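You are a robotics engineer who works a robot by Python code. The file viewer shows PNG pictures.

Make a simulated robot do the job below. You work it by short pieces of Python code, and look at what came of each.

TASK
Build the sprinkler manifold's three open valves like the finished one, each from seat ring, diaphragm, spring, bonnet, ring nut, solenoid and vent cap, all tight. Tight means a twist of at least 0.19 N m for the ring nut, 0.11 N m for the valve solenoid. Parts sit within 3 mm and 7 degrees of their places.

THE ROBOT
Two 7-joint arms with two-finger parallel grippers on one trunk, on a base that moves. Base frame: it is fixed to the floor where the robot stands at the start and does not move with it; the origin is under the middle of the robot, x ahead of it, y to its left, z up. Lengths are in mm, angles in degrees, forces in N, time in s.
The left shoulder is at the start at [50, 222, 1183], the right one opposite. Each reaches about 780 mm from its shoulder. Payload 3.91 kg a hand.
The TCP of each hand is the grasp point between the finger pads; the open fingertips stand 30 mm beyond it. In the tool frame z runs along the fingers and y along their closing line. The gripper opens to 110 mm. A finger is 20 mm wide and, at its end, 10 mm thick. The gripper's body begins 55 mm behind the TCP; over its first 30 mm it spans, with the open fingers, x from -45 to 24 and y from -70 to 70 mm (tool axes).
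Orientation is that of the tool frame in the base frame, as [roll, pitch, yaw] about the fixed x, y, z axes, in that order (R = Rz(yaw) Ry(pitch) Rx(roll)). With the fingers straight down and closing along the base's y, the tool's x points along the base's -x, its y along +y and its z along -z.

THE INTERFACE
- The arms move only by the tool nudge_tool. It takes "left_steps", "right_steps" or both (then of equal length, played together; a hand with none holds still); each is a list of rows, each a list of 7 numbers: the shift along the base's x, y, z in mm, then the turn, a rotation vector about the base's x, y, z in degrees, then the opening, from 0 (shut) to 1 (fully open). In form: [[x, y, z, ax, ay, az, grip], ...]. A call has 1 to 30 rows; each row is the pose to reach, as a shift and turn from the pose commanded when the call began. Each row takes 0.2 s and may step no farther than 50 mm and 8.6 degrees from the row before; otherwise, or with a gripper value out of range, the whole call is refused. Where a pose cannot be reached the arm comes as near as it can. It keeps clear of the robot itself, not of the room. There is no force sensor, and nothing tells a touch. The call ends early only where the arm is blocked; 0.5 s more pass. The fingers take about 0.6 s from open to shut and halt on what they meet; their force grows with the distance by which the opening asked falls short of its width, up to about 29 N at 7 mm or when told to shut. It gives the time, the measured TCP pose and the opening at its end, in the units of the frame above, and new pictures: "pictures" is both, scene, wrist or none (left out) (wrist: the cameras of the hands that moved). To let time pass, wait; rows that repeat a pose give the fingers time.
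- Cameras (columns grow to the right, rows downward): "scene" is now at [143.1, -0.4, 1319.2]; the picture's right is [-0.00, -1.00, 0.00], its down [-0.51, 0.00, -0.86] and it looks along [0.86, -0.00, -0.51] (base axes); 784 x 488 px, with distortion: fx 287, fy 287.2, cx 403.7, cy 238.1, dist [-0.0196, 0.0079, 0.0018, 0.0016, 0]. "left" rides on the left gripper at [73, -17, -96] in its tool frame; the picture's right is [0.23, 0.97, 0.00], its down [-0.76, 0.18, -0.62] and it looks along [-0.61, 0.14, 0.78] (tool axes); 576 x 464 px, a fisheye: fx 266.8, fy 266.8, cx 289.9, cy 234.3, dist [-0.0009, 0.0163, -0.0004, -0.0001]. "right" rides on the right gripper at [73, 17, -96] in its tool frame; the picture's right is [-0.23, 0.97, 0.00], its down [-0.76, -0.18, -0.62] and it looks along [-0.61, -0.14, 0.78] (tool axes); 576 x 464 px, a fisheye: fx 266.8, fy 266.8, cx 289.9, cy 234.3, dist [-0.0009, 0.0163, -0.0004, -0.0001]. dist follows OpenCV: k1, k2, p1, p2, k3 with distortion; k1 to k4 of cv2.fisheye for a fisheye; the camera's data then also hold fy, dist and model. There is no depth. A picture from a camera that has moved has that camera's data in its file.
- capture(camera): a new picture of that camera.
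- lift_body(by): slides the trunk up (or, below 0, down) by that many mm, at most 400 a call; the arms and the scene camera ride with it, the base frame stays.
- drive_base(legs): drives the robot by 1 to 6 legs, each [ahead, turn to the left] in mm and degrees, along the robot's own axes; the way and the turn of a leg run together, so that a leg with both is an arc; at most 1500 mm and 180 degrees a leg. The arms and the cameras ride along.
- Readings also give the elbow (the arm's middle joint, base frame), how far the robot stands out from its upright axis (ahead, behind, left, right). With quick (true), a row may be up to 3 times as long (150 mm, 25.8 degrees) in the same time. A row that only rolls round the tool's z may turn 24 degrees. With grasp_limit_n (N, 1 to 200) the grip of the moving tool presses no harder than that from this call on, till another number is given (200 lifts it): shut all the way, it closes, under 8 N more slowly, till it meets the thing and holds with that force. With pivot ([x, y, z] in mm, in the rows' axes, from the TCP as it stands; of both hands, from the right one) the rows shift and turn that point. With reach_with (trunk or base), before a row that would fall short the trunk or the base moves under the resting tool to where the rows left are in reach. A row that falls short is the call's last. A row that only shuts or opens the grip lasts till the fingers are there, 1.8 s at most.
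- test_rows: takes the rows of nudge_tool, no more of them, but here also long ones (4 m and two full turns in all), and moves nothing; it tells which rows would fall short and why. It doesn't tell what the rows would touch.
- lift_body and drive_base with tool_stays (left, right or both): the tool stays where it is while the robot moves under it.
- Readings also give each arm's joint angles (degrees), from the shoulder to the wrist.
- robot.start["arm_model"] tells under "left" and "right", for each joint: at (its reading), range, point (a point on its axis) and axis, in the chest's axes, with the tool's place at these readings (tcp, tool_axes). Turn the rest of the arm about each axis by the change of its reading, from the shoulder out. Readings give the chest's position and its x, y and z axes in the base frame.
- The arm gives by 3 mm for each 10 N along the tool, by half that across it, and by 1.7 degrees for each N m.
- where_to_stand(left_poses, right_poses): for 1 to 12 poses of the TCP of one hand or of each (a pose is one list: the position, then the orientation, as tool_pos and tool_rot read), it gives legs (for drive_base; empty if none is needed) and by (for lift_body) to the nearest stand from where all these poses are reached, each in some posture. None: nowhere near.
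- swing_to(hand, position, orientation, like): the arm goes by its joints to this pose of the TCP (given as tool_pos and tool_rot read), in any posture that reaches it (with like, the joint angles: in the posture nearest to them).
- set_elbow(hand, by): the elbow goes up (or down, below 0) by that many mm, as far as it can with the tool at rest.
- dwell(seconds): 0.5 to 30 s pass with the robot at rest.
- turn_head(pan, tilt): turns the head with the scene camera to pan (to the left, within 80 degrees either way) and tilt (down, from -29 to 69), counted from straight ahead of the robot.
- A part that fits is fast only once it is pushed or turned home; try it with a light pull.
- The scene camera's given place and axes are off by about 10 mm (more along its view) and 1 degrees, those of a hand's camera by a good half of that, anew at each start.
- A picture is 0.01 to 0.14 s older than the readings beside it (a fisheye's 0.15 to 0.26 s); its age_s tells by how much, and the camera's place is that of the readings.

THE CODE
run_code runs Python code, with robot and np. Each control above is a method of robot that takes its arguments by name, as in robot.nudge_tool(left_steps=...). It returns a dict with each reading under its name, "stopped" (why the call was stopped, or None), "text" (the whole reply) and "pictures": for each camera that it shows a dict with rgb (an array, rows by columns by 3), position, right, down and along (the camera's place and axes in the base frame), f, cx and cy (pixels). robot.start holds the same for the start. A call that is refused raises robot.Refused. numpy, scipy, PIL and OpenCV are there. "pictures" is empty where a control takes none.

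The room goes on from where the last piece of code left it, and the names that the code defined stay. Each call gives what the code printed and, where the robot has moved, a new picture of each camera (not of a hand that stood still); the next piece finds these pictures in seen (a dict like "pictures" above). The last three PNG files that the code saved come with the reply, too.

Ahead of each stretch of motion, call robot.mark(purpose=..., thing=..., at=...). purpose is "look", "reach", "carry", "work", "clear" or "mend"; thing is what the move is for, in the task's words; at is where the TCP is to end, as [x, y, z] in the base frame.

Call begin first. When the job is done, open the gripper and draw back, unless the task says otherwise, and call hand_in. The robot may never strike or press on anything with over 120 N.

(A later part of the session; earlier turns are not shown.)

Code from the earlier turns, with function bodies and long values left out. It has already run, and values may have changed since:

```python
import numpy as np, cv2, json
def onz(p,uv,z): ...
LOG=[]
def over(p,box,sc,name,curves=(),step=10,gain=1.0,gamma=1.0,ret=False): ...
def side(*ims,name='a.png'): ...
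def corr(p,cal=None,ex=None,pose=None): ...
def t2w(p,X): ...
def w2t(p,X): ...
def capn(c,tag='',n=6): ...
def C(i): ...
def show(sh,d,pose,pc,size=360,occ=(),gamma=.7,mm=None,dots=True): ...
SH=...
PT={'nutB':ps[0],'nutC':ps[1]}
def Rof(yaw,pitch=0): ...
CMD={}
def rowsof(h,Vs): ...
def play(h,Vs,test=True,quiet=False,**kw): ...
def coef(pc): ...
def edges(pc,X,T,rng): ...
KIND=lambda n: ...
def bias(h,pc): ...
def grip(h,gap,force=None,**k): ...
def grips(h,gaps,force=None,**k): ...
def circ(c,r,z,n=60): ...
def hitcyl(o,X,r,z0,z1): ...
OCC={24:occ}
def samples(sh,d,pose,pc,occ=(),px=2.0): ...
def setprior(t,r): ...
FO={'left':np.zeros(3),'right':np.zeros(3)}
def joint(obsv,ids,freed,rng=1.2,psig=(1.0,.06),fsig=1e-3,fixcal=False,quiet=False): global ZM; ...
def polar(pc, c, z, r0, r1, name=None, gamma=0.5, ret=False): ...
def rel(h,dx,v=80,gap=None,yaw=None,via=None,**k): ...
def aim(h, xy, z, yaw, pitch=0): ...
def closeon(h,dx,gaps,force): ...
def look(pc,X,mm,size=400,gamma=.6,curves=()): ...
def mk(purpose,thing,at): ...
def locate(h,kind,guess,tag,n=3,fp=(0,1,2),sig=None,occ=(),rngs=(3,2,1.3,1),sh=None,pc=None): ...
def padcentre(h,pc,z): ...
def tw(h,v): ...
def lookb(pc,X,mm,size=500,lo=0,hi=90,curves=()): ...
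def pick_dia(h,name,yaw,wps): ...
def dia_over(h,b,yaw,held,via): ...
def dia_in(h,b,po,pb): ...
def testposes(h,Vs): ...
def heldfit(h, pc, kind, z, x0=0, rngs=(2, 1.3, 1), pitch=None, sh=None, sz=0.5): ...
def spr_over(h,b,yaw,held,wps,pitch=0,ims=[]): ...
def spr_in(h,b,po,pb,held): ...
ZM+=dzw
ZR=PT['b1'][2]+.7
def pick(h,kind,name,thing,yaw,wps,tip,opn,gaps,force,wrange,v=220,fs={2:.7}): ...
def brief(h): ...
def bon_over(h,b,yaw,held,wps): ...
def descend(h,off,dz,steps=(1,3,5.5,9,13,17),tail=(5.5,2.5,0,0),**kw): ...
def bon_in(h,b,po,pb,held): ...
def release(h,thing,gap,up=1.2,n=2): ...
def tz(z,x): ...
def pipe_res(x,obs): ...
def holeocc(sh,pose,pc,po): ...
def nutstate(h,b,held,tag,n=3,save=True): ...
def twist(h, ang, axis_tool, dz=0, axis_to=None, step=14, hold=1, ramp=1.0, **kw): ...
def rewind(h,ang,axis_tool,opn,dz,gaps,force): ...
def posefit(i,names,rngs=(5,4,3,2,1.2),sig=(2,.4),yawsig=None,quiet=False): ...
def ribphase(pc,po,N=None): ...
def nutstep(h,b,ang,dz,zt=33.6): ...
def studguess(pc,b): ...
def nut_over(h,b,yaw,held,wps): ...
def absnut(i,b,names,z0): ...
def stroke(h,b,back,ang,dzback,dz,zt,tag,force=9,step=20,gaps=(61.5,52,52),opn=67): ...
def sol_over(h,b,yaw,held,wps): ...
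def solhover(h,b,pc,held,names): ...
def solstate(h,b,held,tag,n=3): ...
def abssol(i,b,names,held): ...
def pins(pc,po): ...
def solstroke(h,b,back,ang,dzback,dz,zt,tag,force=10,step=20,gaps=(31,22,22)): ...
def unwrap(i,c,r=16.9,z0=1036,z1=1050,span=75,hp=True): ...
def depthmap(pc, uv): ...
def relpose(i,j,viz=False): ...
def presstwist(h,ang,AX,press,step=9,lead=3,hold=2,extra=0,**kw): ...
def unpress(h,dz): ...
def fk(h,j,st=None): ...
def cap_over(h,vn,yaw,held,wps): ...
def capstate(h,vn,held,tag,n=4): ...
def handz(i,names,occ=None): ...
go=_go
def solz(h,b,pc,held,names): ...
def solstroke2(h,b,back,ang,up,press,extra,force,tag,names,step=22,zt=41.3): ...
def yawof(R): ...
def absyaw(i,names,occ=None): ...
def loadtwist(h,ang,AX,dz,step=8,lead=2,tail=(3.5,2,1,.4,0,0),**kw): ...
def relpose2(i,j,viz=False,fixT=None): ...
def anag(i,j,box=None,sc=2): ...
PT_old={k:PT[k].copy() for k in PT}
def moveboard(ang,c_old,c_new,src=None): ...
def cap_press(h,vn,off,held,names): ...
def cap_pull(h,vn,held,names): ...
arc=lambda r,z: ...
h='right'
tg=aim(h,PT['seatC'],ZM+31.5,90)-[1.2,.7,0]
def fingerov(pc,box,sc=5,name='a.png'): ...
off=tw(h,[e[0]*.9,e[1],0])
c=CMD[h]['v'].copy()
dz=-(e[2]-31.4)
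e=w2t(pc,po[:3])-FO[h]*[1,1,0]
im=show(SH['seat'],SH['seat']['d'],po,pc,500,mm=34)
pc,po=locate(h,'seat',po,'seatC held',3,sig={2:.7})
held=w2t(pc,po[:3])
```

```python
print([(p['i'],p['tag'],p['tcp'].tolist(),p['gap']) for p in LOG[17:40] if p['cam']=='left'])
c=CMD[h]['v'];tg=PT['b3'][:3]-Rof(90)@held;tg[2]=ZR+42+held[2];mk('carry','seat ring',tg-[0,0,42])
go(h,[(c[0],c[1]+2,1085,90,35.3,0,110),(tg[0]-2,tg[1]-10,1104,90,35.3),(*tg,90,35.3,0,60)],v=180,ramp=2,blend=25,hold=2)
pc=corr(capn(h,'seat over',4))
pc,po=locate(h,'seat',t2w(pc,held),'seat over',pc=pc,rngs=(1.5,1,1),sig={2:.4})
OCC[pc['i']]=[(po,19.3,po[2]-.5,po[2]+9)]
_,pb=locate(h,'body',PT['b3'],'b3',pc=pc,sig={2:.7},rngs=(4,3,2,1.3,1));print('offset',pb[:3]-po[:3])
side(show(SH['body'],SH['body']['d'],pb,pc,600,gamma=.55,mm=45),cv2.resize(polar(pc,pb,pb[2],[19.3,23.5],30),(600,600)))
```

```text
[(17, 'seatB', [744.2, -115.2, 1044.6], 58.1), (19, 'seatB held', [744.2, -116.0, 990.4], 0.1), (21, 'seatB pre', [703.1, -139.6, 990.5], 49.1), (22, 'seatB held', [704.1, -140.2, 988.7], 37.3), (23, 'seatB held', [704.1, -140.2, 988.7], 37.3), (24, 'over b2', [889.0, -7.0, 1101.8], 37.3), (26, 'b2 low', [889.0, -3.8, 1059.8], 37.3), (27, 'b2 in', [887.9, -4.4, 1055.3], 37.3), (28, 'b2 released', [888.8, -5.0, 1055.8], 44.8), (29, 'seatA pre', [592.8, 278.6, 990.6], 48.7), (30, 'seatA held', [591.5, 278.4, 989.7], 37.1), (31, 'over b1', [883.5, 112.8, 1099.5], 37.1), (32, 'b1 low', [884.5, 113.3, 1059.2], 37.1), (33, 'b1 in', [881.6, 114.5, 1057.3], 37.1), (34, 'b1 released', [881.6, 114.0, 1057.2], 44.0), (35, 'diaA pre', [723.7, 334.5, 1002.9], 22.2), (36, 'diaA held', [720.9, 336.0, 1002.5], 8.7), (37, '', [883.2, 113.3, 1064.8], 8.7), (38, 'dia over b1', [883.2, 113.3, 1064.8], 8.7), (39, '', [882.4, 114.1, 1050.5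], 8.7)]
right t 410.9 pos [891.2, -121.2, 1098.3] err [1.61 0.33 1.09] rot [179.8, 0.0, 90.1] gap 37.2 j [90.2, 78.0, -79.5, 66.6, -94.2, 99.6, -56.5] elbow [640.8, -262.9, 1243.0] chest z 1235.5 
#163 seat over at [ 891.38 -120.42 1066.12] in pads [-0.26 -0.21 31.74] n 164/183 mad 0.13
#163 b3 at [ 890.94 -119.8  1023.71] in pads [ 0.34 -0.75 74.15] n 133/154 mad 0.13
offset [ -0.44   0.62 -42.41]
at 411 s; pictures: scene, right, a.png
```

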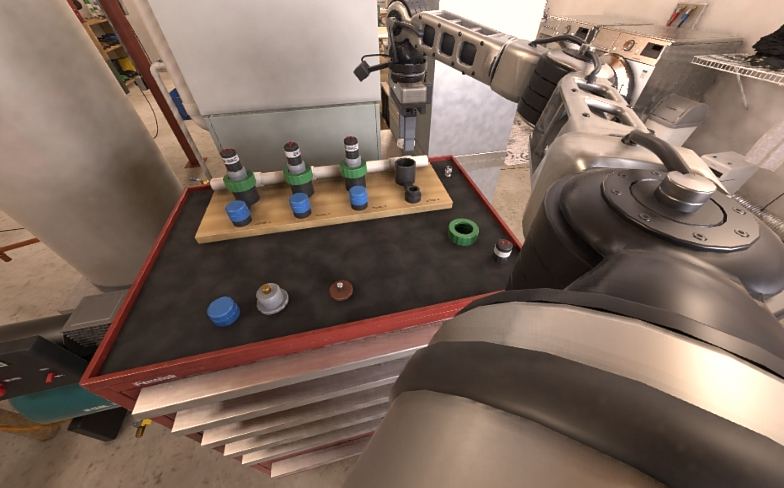

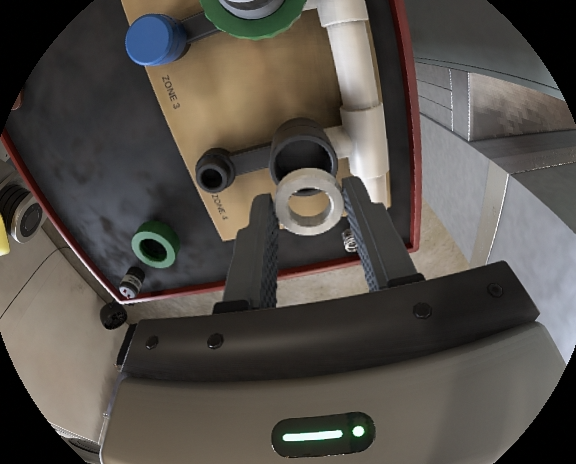

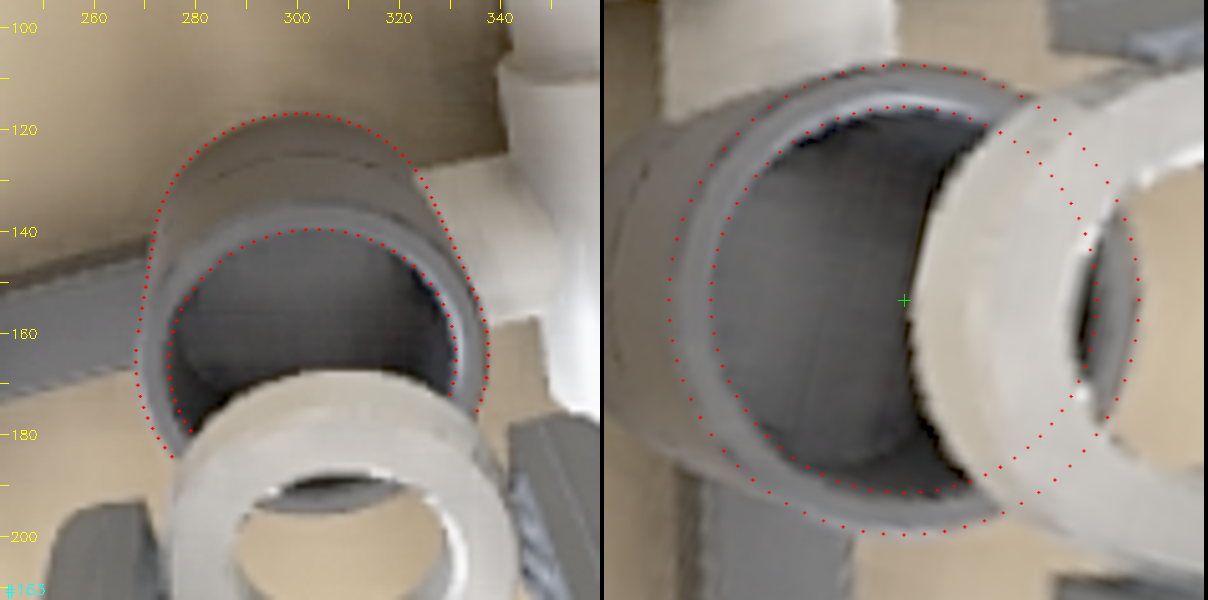

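```python
off=pb[:3]-po[:3]
descend(h,off+[-.2,0,0],off[2]+3.2,steps=(1.5,6,13,21,28),tail=(6,2,0,0))
pc=corr(capn(h,'seat low',6))
pc,po=locate(h,'seat',t2w(pc,held),'seat low',pc=pc,rngs=(1.5,1,1),sig={2:.3})
OCC[pc['i']]=[(po,19.3,po[2]-.5,po[2]+9)]
_,pb=locate(h,'body',np.r_[po[:2],po[2]-3.2],'b3',pc=pc,sig={2:.6},rngs=(2,1.3,1));print('offset',pb[:3]-po[:3])
side(show(SH['body'],SH['body']['d'],pb,pc,600,gamma=.55,mm=40),cv2.resize(polar(pc,pb,pb[2],[19.3,23.5],30),(600,600)))
```

```text
right t 412.8 pos [890.4, -120.7, 1058.0] err [1.44 0.21 0.01] rot [179.8, -0.1, 90.1] gap 37.2 j [84.9, 78.9, -81.1, 68.0, -92.3, 93.1, -55.7] elbow [639.1, -266.8, 1233.9] chest z 1235.6 
#164 seat low at [ 890.5  -119.51 1025.89] in pads [-0.26 -0.25 31.8 ] n 173/182 mad 0.13
#164 b3 at [ 891.   -119.98 1022.05] in pads [-0.75  0.24 35.65] n 109/127 mad 0.13
offset [ 0.5  -0.48 -3.84]
at 413 s; pictures: scene, right, a.png
```

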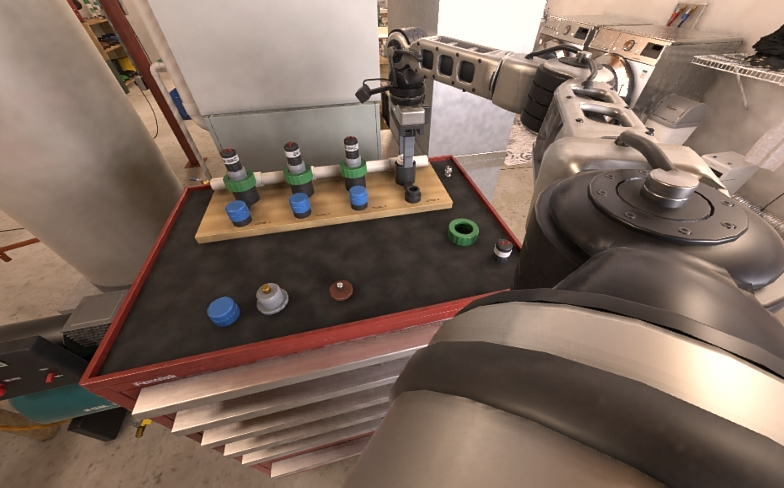

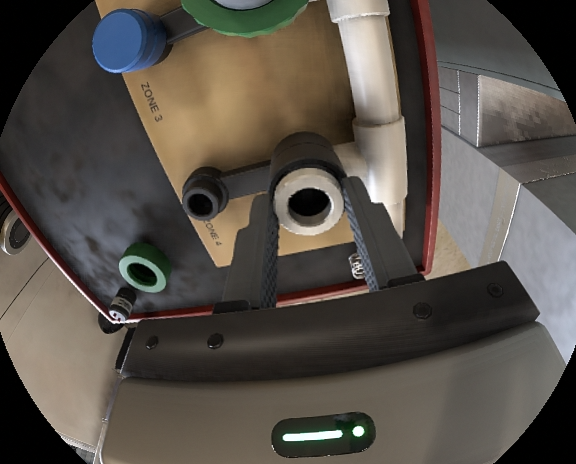

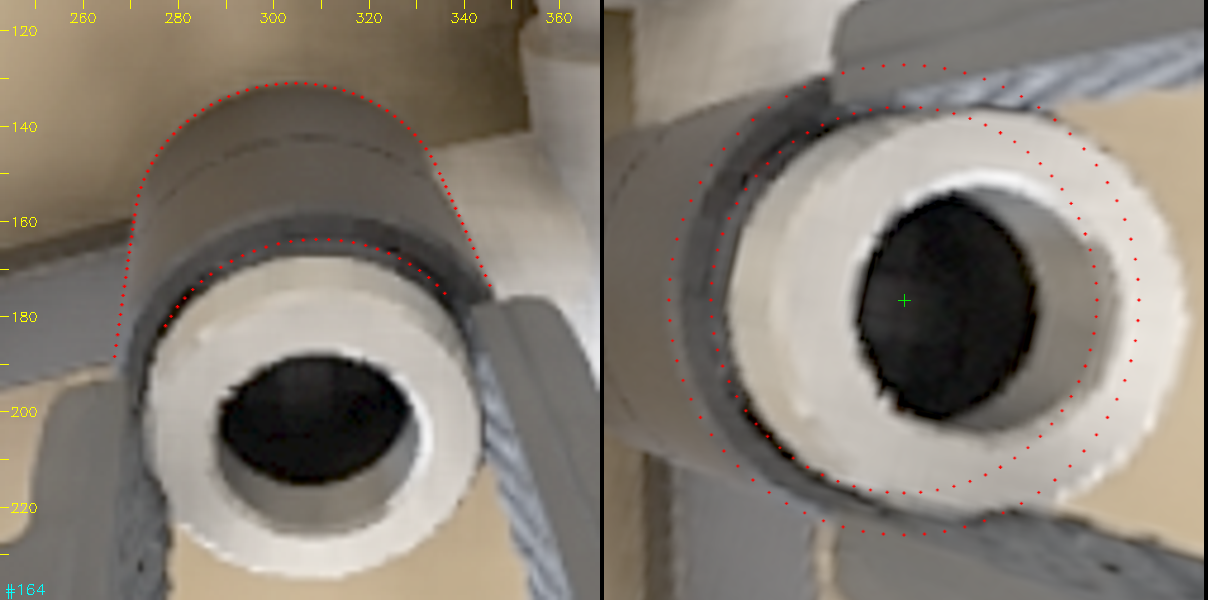

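```python
c=CMD[h]['v'].copy()
play(h,[c+np.r_[.4*a,-.35*a,z,0,0,0] for a,z in((.7,-1),(1,-2.8),(1,-4),(1,-4))])
pc=corr(capn(h,'seat in',6))
pc,po=locate(h,'seat',t2w(pc,held),'seat in',pc=pc,rngs=(1.5,1,1),sig={2:.3})
OCC[pc['i']]=[(po,19.0,po[2]-.5,po[2]+9)]
_,pb=locate(h,'body',np.r_[po[:2],po[2]+.4],'b3',pc=pc,sig={2:.6},rngs=(2,1.3,1));print('offset',pb[:3]-po[:3])
side(show(SH['body'],SH['body']['d'],pb,pc,600,gamma=.55,mm=40),look(pc,pb[:3],30,600,gamma=.5))
```

```text
right t 413.7 pos [889.3, -121.8, 1056.9] err [-0.06 -0.54  2.91] rot [179.8, 0.0, 90.1] gap 36.9 j [84.6, 78.8, -81.1, 67.8, -92.2, 92.8, -55.9] elbow [640.5, -267.0, 1233.4] chest z 1235.7 
#165 seat in at [ 889.58 -120.62 1024.58] in pads [-0.25 -0.24 31.83] n 175/182 mad 0.13
#165 b3 at [ 890.04 -120.68 1025.65] in pads [-0.31  0.23 30.75] n 109/129 mad 0.13
offset [ 0.47 -0.06  1.08]
at 414 s; pictures: scene, a.png
```

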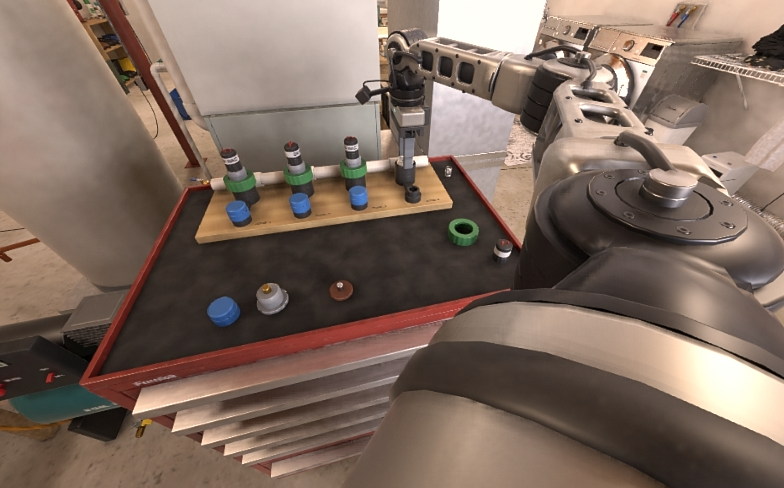

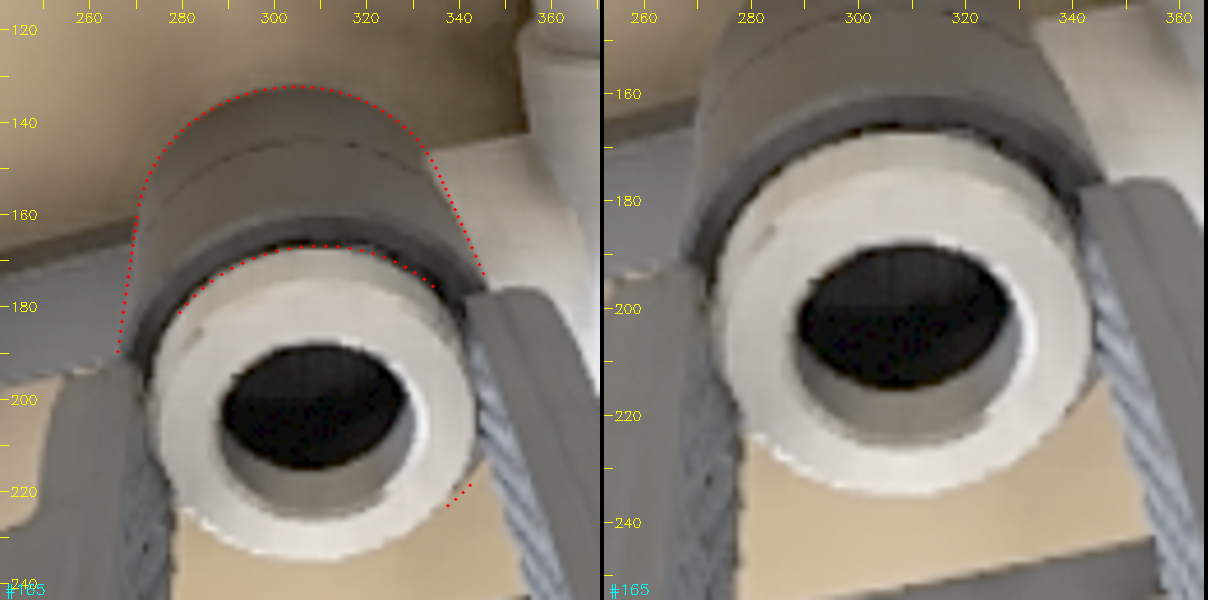

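```python
print(relpose(164,165))
for i in (163,164,165): handz(i,['v3','cap2','nut2','nutC','sprC','b3'],[(PT['b2'],17.5,1030,1092),(t2w(C(i),held),19.3,t2w(C(i),held)[2],t2w(C(i),held)[2]+9)])
```

```text
(array([ 0.09, -0.15, -3.25, -0.02,  0.06,  0.01]), 197, np.float64(0.4725090274103146))
#163 hand by picture [ 890.02 -122.47 1097.23]
#164 hand by picture [ 889.16 -121.37 1058.52]
#165 hand by picture [ 889.1  -121.38 1055.34]
at 414 s; pictures: none, as the robot has not moved
```

```python
c=CMD[h]['v'].copy()
play(h,[c+np.r_[.6,-.3,z,0,0,0] for z in(0,-.5,-.5)])
pc=corr(capn(h,'seat in',6));print(relpose(165,pc['i']))
pc,po=locate(h,'seat',t2w(pc,held),'seat in',pc=pc,rngs=(1.5,1,1),sig={2:.3})
OCC[pc['i']]=[(po,19.0,po[2]-.5,po[2]+9)]
_,pb=locate(h,'body',np.r_[po[:2],po[2]+.4],'b3',pc=pc,sig={2:.3},rngs=(2,1.3,1));print('offset',pb[:3]-po[:3])
side(show(SH['body'],SH['body']['d'],pb,pc,600,gamma=.55,mm=40),look(pc,pb[:3],30,600,gamma=.5))
```

```text
right t 414.4 pos [889.4, -121.8, 1056.9] err [-0.56 -0.24  3.41] rot [179.9, 0.0, 90.1] gap 36.9 j [84.5, 78.6, -81.1, 67.5, -92.2, 92.8, -56.0] elbow [640.0, -266.9, 1232.1] chest z 1236.9 
(array([ 0.08,  0.03,  0.04, -0.02,  0.05,  0.  ]), 243, np.float64(0.13802479620246733))
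#166 seat in at [ 889.62 -120.63 1024.56] in pads [-0.26 -0.24 31.85] n 173/182 mad 0.13
#166 b3 at [ 890.05 -120.81 1025.16] in pads [-0.44  0.2  31.25] n 106/123 mad 0.25
offset [ 0.43 -0.18  0.61]
at 414 s; pictures: scene, a.png
```

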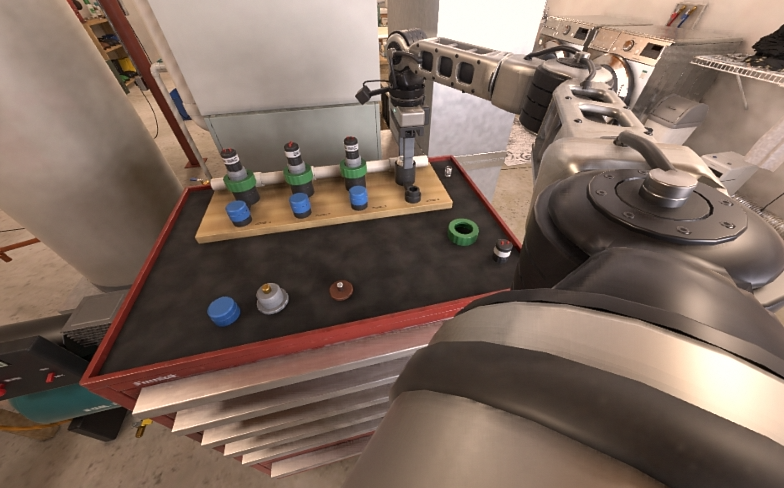

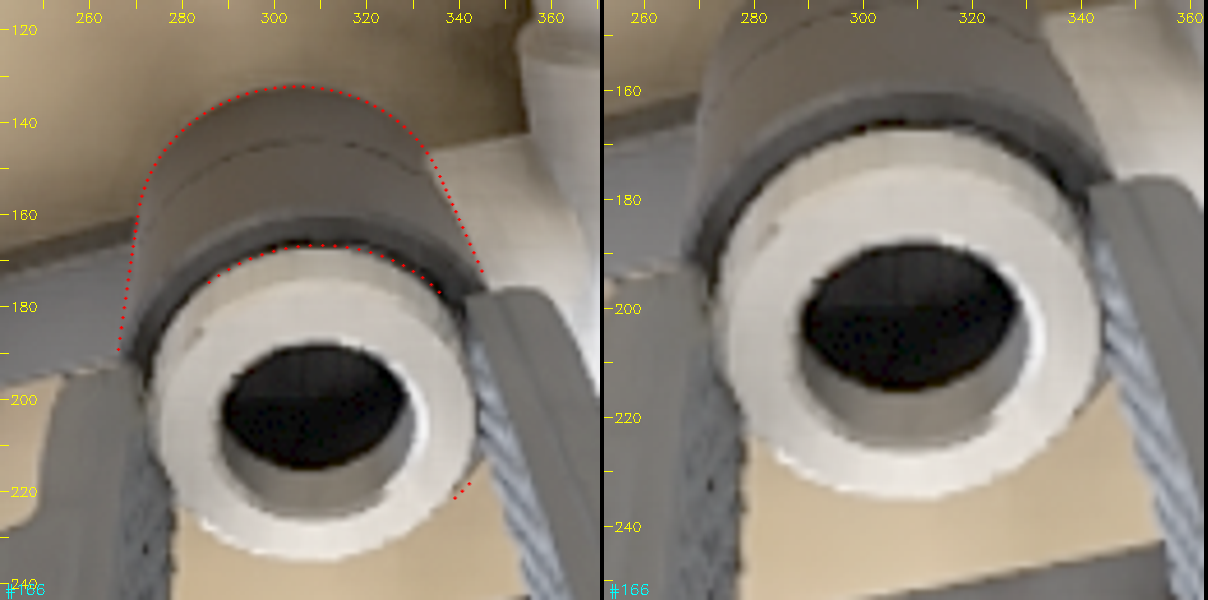

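```python
release(h,'seat ring',44,up=1.5,n=3)
pc=corr(capn(h,'seat released',6))
_,pb=locate(h,'body',pb,'b3',pc=pc,sig={2:1},rngs=(2,1.3,1))
side(look(pc,pb[:3],30,600,gamma=.6,curves=[circ(pb,11.3,pb[2]-14,24)]),look(C(34),PT_old['b1'][:3],30,600,gamma=.6,curves=[circ(PT_old['b1'],11.3,ZR-14,24)]))
```

```text
#167 b3 at [ 890.91 -120.05 1025.41] in pads [ 0.33 -0.71 28.65] n 185/265 mad 0.37
at 415 s; pictures: scene, right, a.png
```

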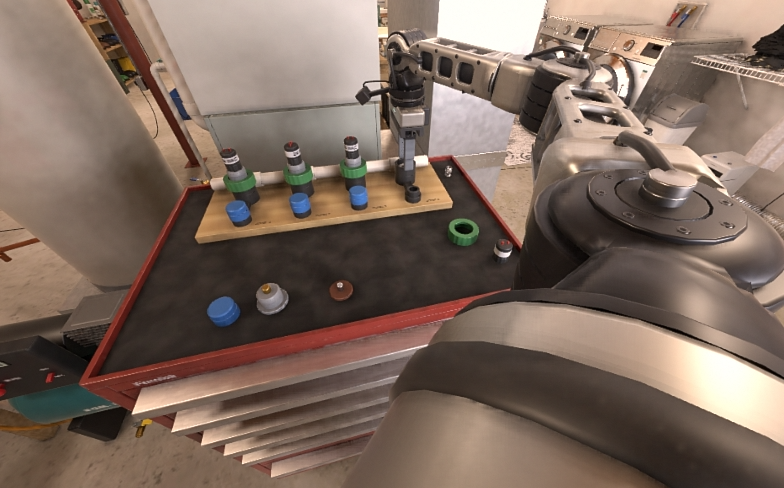

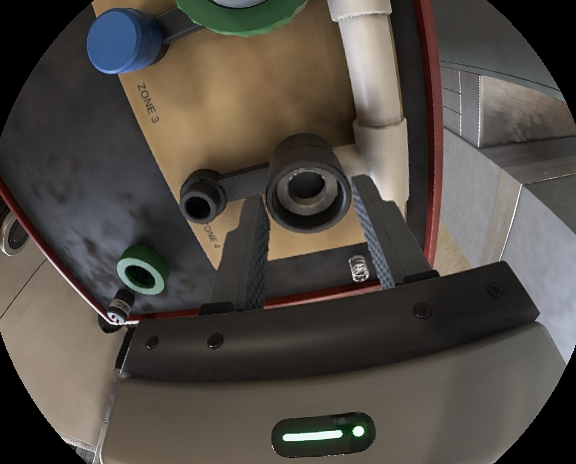

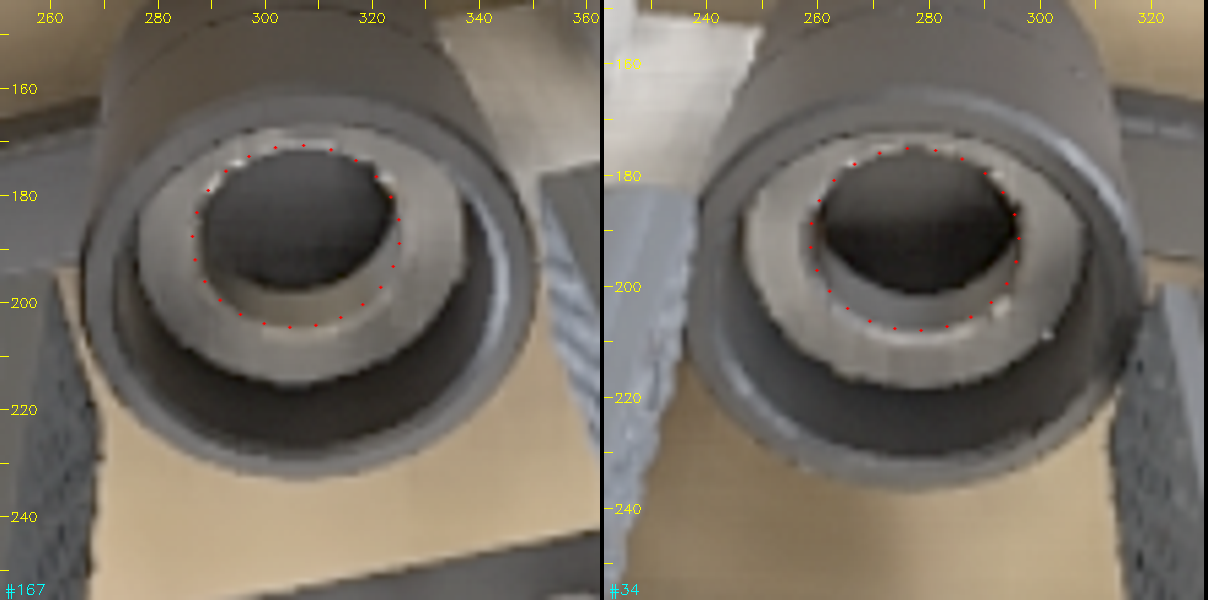

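```python
brief(h);print(CMD[h]['v'])
print([(p['i'],p['tag'],p['tcp'].tolist(),p['gap']) for p in LOG[39:56] if p['cam']=='left'])
fingerov(pc,(210,140,420,290));
```

```text
right t 415.2 pos [891.1, -121.8, 1053.9] err [ 1.14 -0.24 -1.09] rot [-179.9, -0.1, 89.9] gap 47.9 j [84.4, 78.6, -81.1, 67.5, -92.2, 92.7, -56.0] elbow [640.0, -266.9, 1232.1] chest z 1236.4 
[ 889.96 -121.56 1054.99   90.     44.      0.  ]
[(39, '', [882.4, 114.1, 1050.5], 8.7), (40, 'dia in b1', [882.4, 114.1, 1050.5], 8.7), (41, 'dia b1 done', [881.8, 114.3, 1076.5], 11.9), (42, 'diaC pre', [618.0, -177.4, 1003.0], 20.8), (43, 'diaC held', [616.9, -177.4, 1003.2], 9.3), (44, 'dia over', [887.4, -5.0, 1065.4], 9.3), (45, 'b2 in', [887.7, -2.4, 1050.8], 9.3), (46, 'b2 dia done', [886.4, -3.7, 1078.9], 11.6), (47, 'sprA pre', [744.1, 268.6, 996.9], 24.6), (48, 'sprA held', [745.3, 266.3, 996.0], 16.3), (49, 'spr over', [880.1, 110.1, 1077.7], 16.3), (50, 'b1 spr in', [883.0, 113.1, 1055.2], 16.3), (51, 'b1 spr done', [881.6, 113.0, 1093.7], 26.1), (52, 'sprB pre', [930.2, 350.6, 997.9], 26.1), (53, 'sprB held', [930.2, 350.6, 997.8], 16.3), (54, 'spr over', [880.5, -11.2, 1077.9], 16.3), (55, 'spr in', [881.1, -8.4, 1058.2], 16.3)]
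at 415 s; pictures: a.png
```

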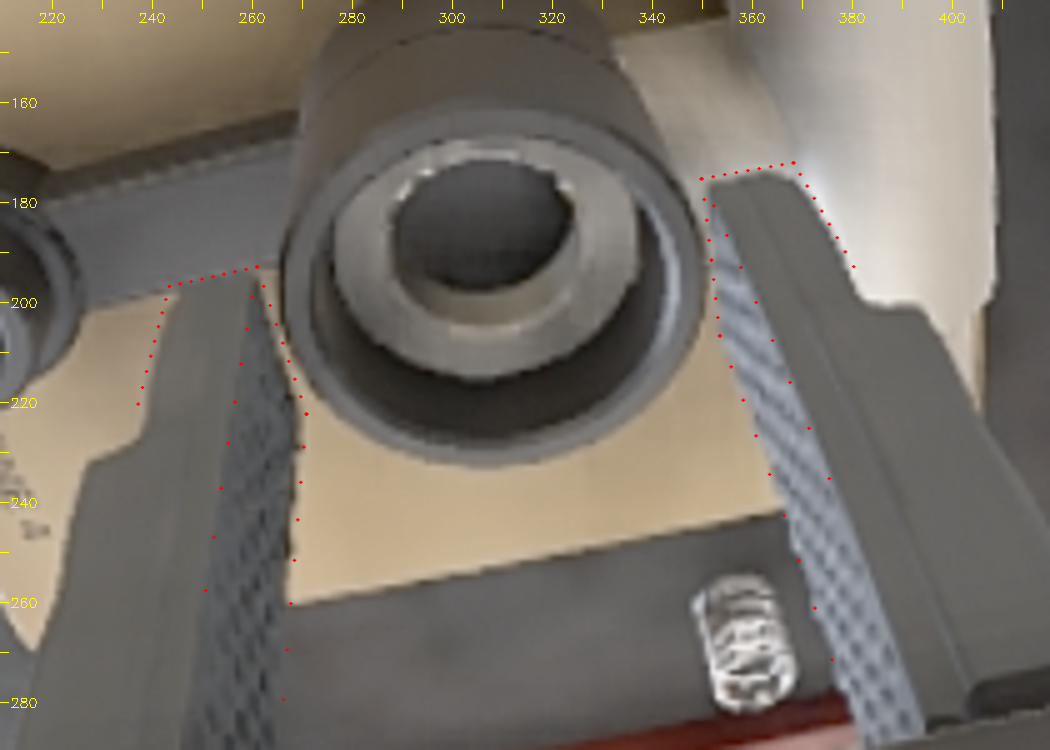

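```python
c=CMD[h]['v']
held=pick_dia(h,'diaB',90,[(c[0]-2,c[1],1095,90,40,0,130),(700,-10,1085,90,22)])
print(held);pc=C(len(LOG)-1);side(show(SH['dia'],SH['dia']['d'],t2w(pc,held),pc,600))
```

```text
right t 418.3 pos [604.9, 46.0, 1002.6] err [1.06 1.16 1.08] rot [179.7, 0.1, 90.0] gap 21.0 j [80.4, 72.2, -90.2, 130.9, -98.6, 85.0, 14.4] elbow [657.5, -240.9, 1218.7] chest z 1240.6 
#168 diaB pre at [605.3   44.7  954.67] in pads [-2.57  0.16 47.68] n 88/111 mad 0.25
right t 419.9 pos [604.5, 45.0, 1002.2] err [0.5  2.73 2.18] rot [179.6, -0.3, 90.2] gap 8.7 j [80.3, 72.8, -90.1, 131.0, -98.7, 84.6, 13.8] elbow [655.5, -238.7, 1222.2] chest z 1240.5 
#169 diaB held at [604.62  43.84 953.9 ] in pads [-2.59 -0.58 48.25] n 79/93 mad 0.25
[-1.35 -0.28 48.25]
at 420 s; pictures: scene, right, a.png
```

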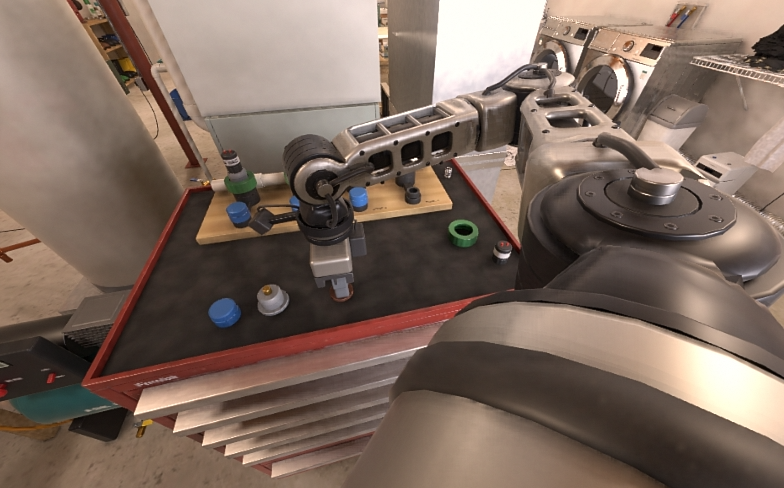

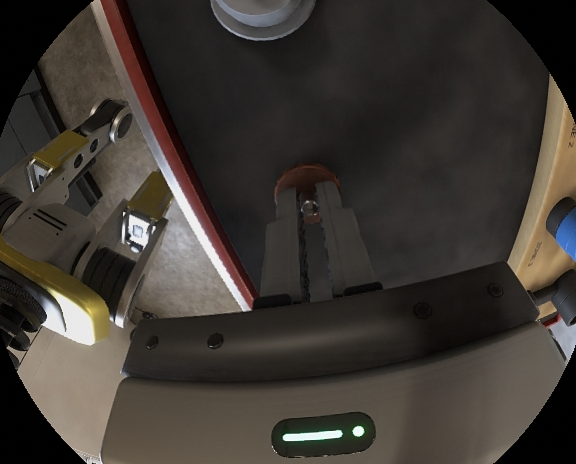

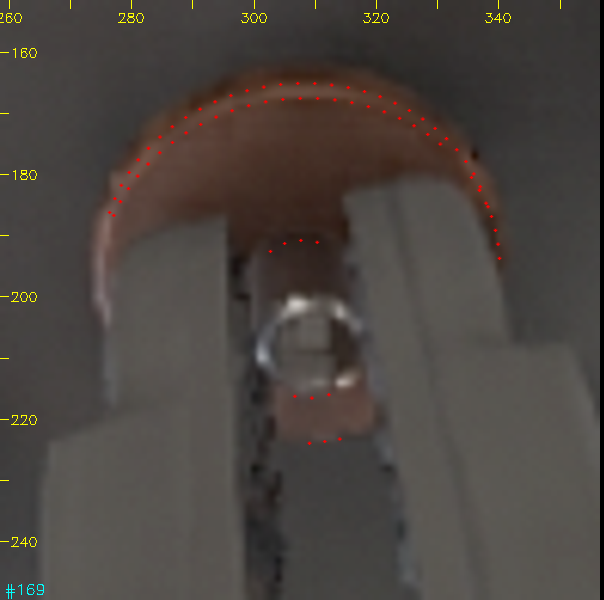

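```python
ims=[]
for i in (168,169):
    T=handz(i,['bonA','cap2','v3','cap1'])
    pc=C(i)
    for dx in(0,1.5,3):
        _,po=locate(h,'dia',t2w(pc,[FO[h][0]+dx,FO[h][1],T[2]-ZM]),'refit',pc=pc,sig={2:.15},rngs=(1.5,1.2,1))
    ims.append(show(SH['dia'],SH['dia']['d'],po,pc,600,gamma=.5))
side(*ims);print(relpose(168,169))
side(show(SH['dia'],SH['dia']['d'],po,C(168),600,gamma=.5,dots=False),show(SH['dia'],SH['dia']['d'],po,C(169),600,gamma=.5,dots=False),name='b.png')
```

```text
#168 hand by picture [ 604.05   45.42 1001.59]
#168 refit at [605.47  47.55 958.21] in pads [ 0.28  0.35 44.13] n 106/118 mad 0.25
#168 refit at [605.49  47.55 958.22] in pads [ 0.28  0.37 44.12] n 107/118 mad 0.25
#168 refit at [605.62  49.19 958.3 ] in pads [ 1.91  0.5  44.04] n 55/123 mad 0.37
#169 hand by picture [ 605.26   44.59 1001.79]
#169 refit at [605.    46.93 957.89] in pads [ 0.51 -0.17 44.28] n 92/108 mad 0.25
#169 refit at [604.99  46.93 957.91] in pads [ 0.51 -0.18 44.26] n 92/108 mad 0.25
#169 refit at [605.17  48.54 957.87] in pads [ 2.12 -0.   44.31] n 55/111 mad 0.50
(array([ 0.8 , -1.05,  0.08,  0.38, -0.19,  0.25]), 238, np.float64(0.3149265123767174))
at 420 s; pictures: a.png, b.png
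```

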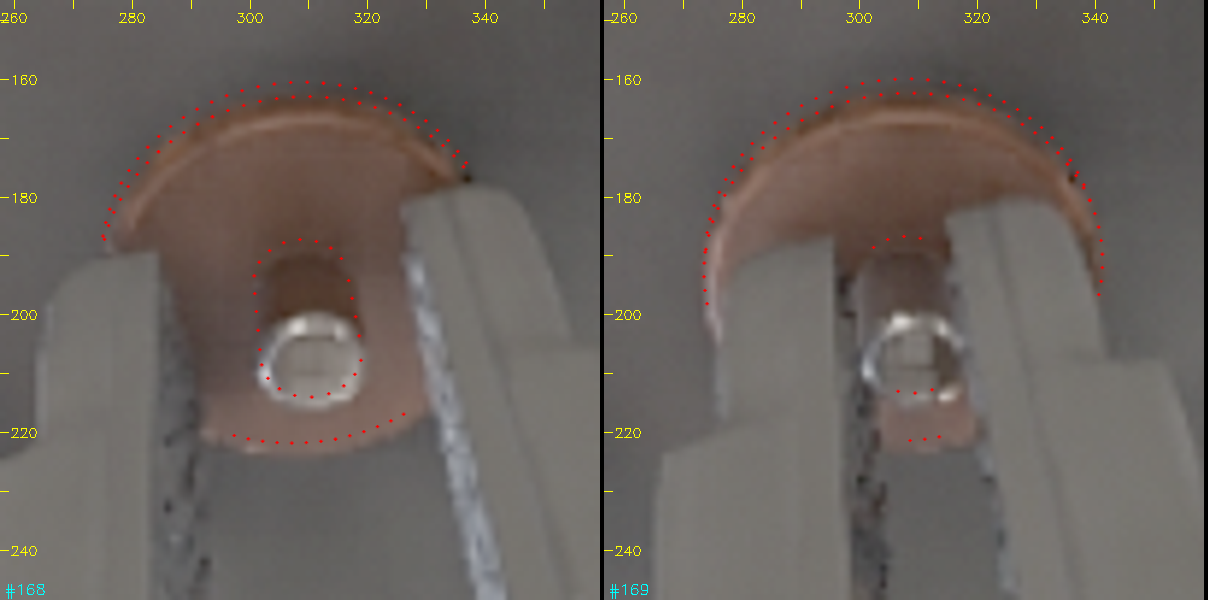

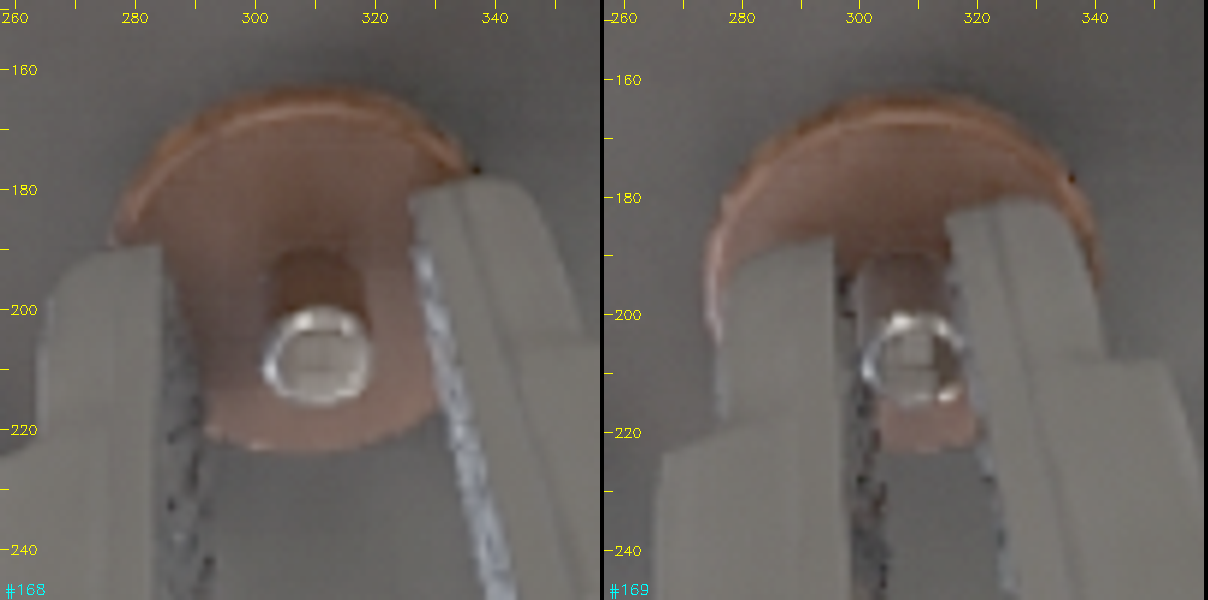

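```python
held=np.array([1.75,.14,44.28])
PT['b3'][:2]=[889.7,-120.9]
pc,po,pb=dia_over(h,'b3',90,held,(-45,0))
```

```text
right t 424.0 pos [891.0, -121.6, 1063.7] err [1.44 1.05 0.27] rot [180.0, 0.2, 90.2] gap 8.7 j [83.1, 78.7, -78.3, 67.7, -93.3, 94.1, -56.1] elbow [641.1, -269.1, 1234.8] chest z 1240.3 
#170 dia over b3 at [ 891.1  -119.55 1019.02] in pads [ 1.13 -0.04 44.32] n 90/109 mad 0.37
#170 b3 at [ 891.15 -120.41 1022.3 ] in pads [ 0.26  0.01 41.03] n 138/162 mad 0.25
offset [ 0.05 -0.86  3.29]
at 424 s; pictures: scene, right, a.png
```

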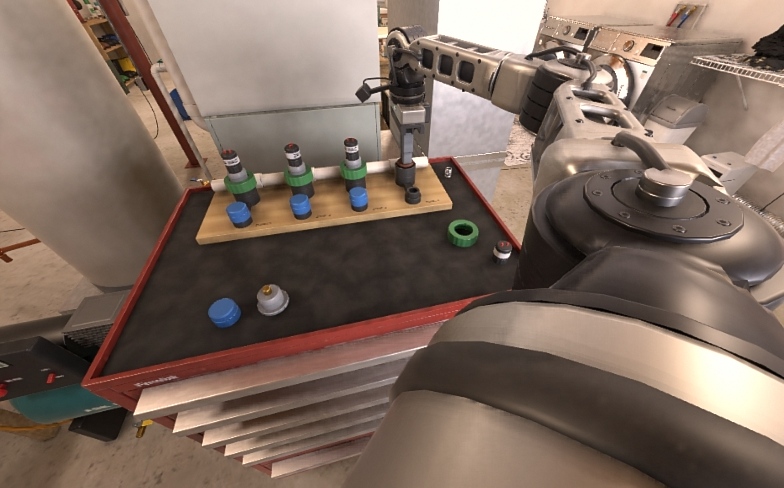

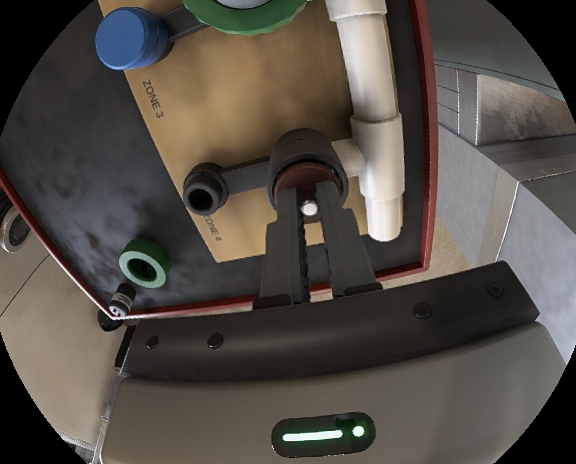

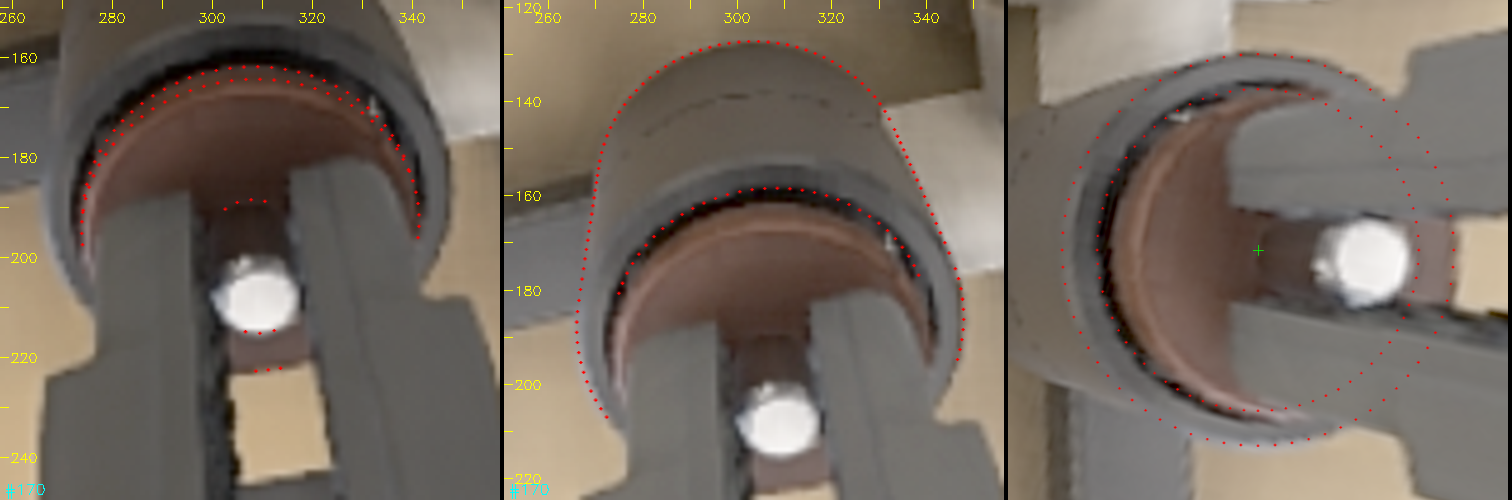

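```python
po[1]-=.3
pc,pb=dia_in(h,'b3',po,pb)
over(pc,(250,115,370,235),6,'a.png',[circ(pb,4.3,pb[2]+6.8,16)],gamma=.5)
```

```text
right t 425.4 pos [891.2, -122.2, 1050.0] err [1.59 1.01 1.59] rot [179.8, 0.1, 90.2] gap 8.7 j [81.2, 78.9, -78.8, 67.7, -92.7, 91.7, -56.2] elbow [639.6, -267.1, 1230.1] chest z 1240.4 
#171 b3 in at [ 891.56 -119.7  1022.17] in pads [ 1.29  0.15 27.5 ] n 147/190 mad 0.25
right t 427.2 pos [890.6, -123.8, 1075.6] err [ 0.99 -0.59 -0.81] rot [179.9, 0.2, 90.2] gap 12.0 j [84.1, 78.7, -76.9, 67.6, -94.0, 96.2, -56.4] elbow [637.0, -267.8, 1236.2] chest z 1240.3 
#172 b3 dia done at [ 891.15 -120.54 1023.89] in pads [ 2.15  0.13 51.96] n 150/181 mad 0.13
at 427 s; pictures: scene, right, a.png
```

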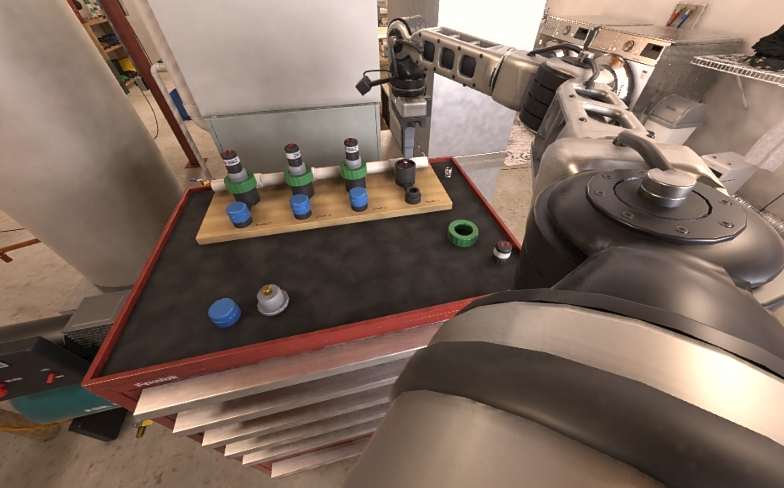

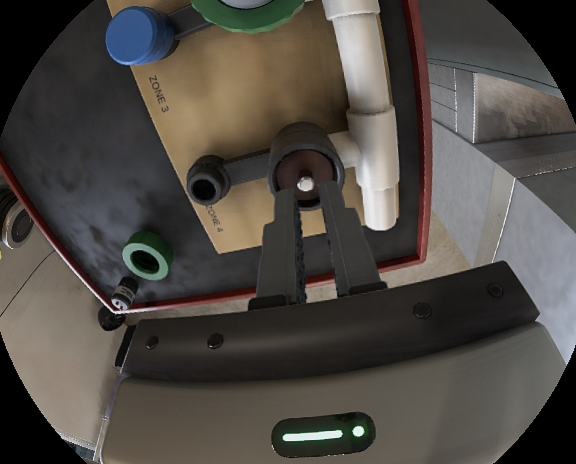

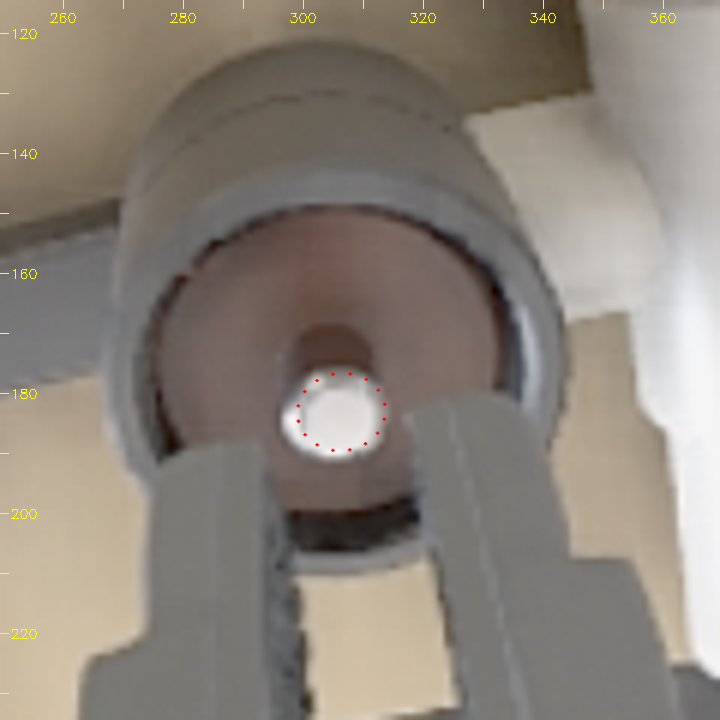

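```python
for i in (160,162): _,ps=locate(h,'spr',PT['sprC'],'sprC',pc=C(i),sig={2:.5},rngs=(3,2,1.3,1))
c=CMD[h]['v'];tg=aim(h,ps,ZM+39.3,90)-[1.1,.6,0];mk('reach','spring',tg)
go(h,[(c[0]+3,c[1]-12,1085,90,16),(tg[0],tg[1]+3,1062,90,25),(tg[0],tg[1],1035,90,25,0,110),(*tg,90,25,0,70)],v=180,ramp=2,blend=22,hold=2)
pc,po=locate(h,'spr',ps,'sprC pre',4,sig={2:.5},rngs=(3,2,1.3,1));e=w2t(pc,po[:3])-FO[h]*[1,1,0]
side(show(SH['spr'],SH['spr']['d'],po,pc,600,mm=24))
```

```text
#160 sprC at [ 922.94 -239.66  957.87] in pads [-0.62 61.15 47.28] n 78/86 mad 0.31
#162 sprC at [ 922.05 -239.97  958.09] in pads [-2.18 61.45 31.4 ] n 86/95 mad 0.25
right t 429.7 pos [923.1, -242.5, 996.4] err [ 2.45 -0.69 -0.42] rot [-180.0, -0.2, 90.1] gap 25.2 j [71.8, 79.5, -78.7, 44.4, -87.3, 83.1, -80.5] elbow [634.1, -270.8, 1218.8] chest z 1240.3 
#173 sprC pre at [ 922.09 -242.2   956.93] in pads [-1.23 -1.06 39.19] n 72/91 mad 0.38
at 430 s; pictures: scene, right, a.png
```

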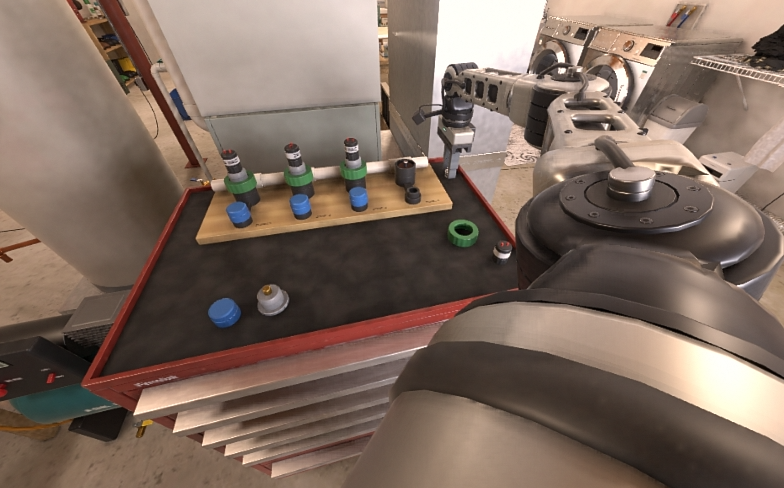

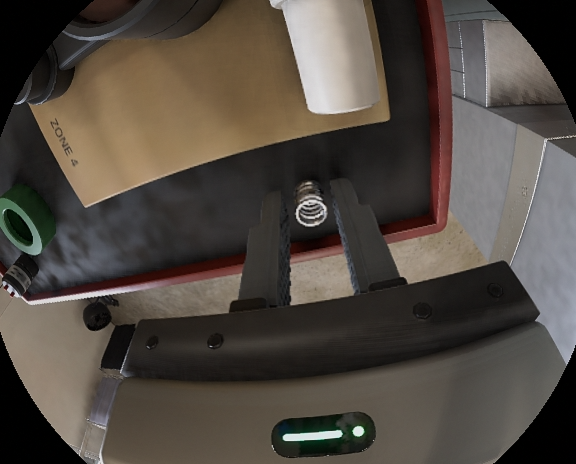

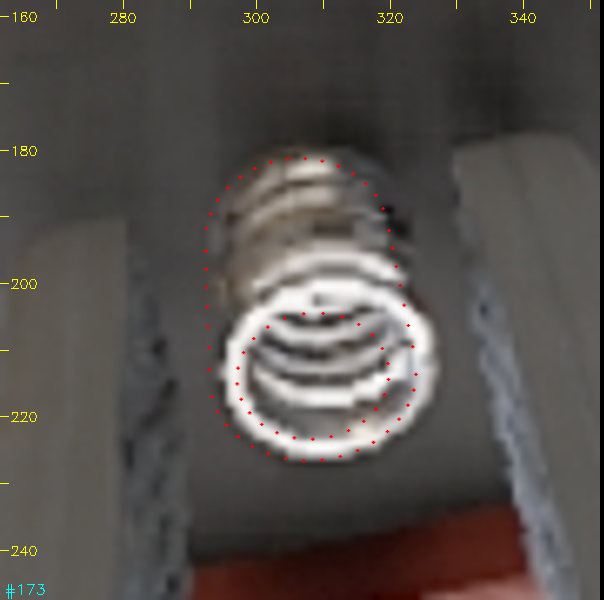

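```python
X=onz(pc,[310.8,213.1],po[2]+20.5);e=w2t(pc,X)-FO[h]*[1,1,0];print(e)
closeon(h,tw(h,[e[0]*.8,e[1]*.8,0]),[22,19,14,14,14],5)
pc=corr(capn(h,'sprC held',4));po=heldfit(h,pc,'spr',39.2,-.3);held=w2t(pc,po[:3]);print(held)
side(show(SH['spr'],SH['spr']['d'],po,pc,600,mm=24))
```

```text
[-1.31  0.17 18.69]
right t 431.1 pos [921.6, -243.2, 996.7] err [ 0.82 -0.34 -0.12] rot [-179.9, -0.3, 90.3] gap 17.4 j [71.8, 79.6, -78.7, 44.4, -87.2, 83.1, -80.6] elbow [638.0, -269.8, 1224.3] chest z 1240.3 
held at [-0.98 39.37]
[ 0.25  0.31 39.37]
at 431 s; pictures: scene, right, a.png
```

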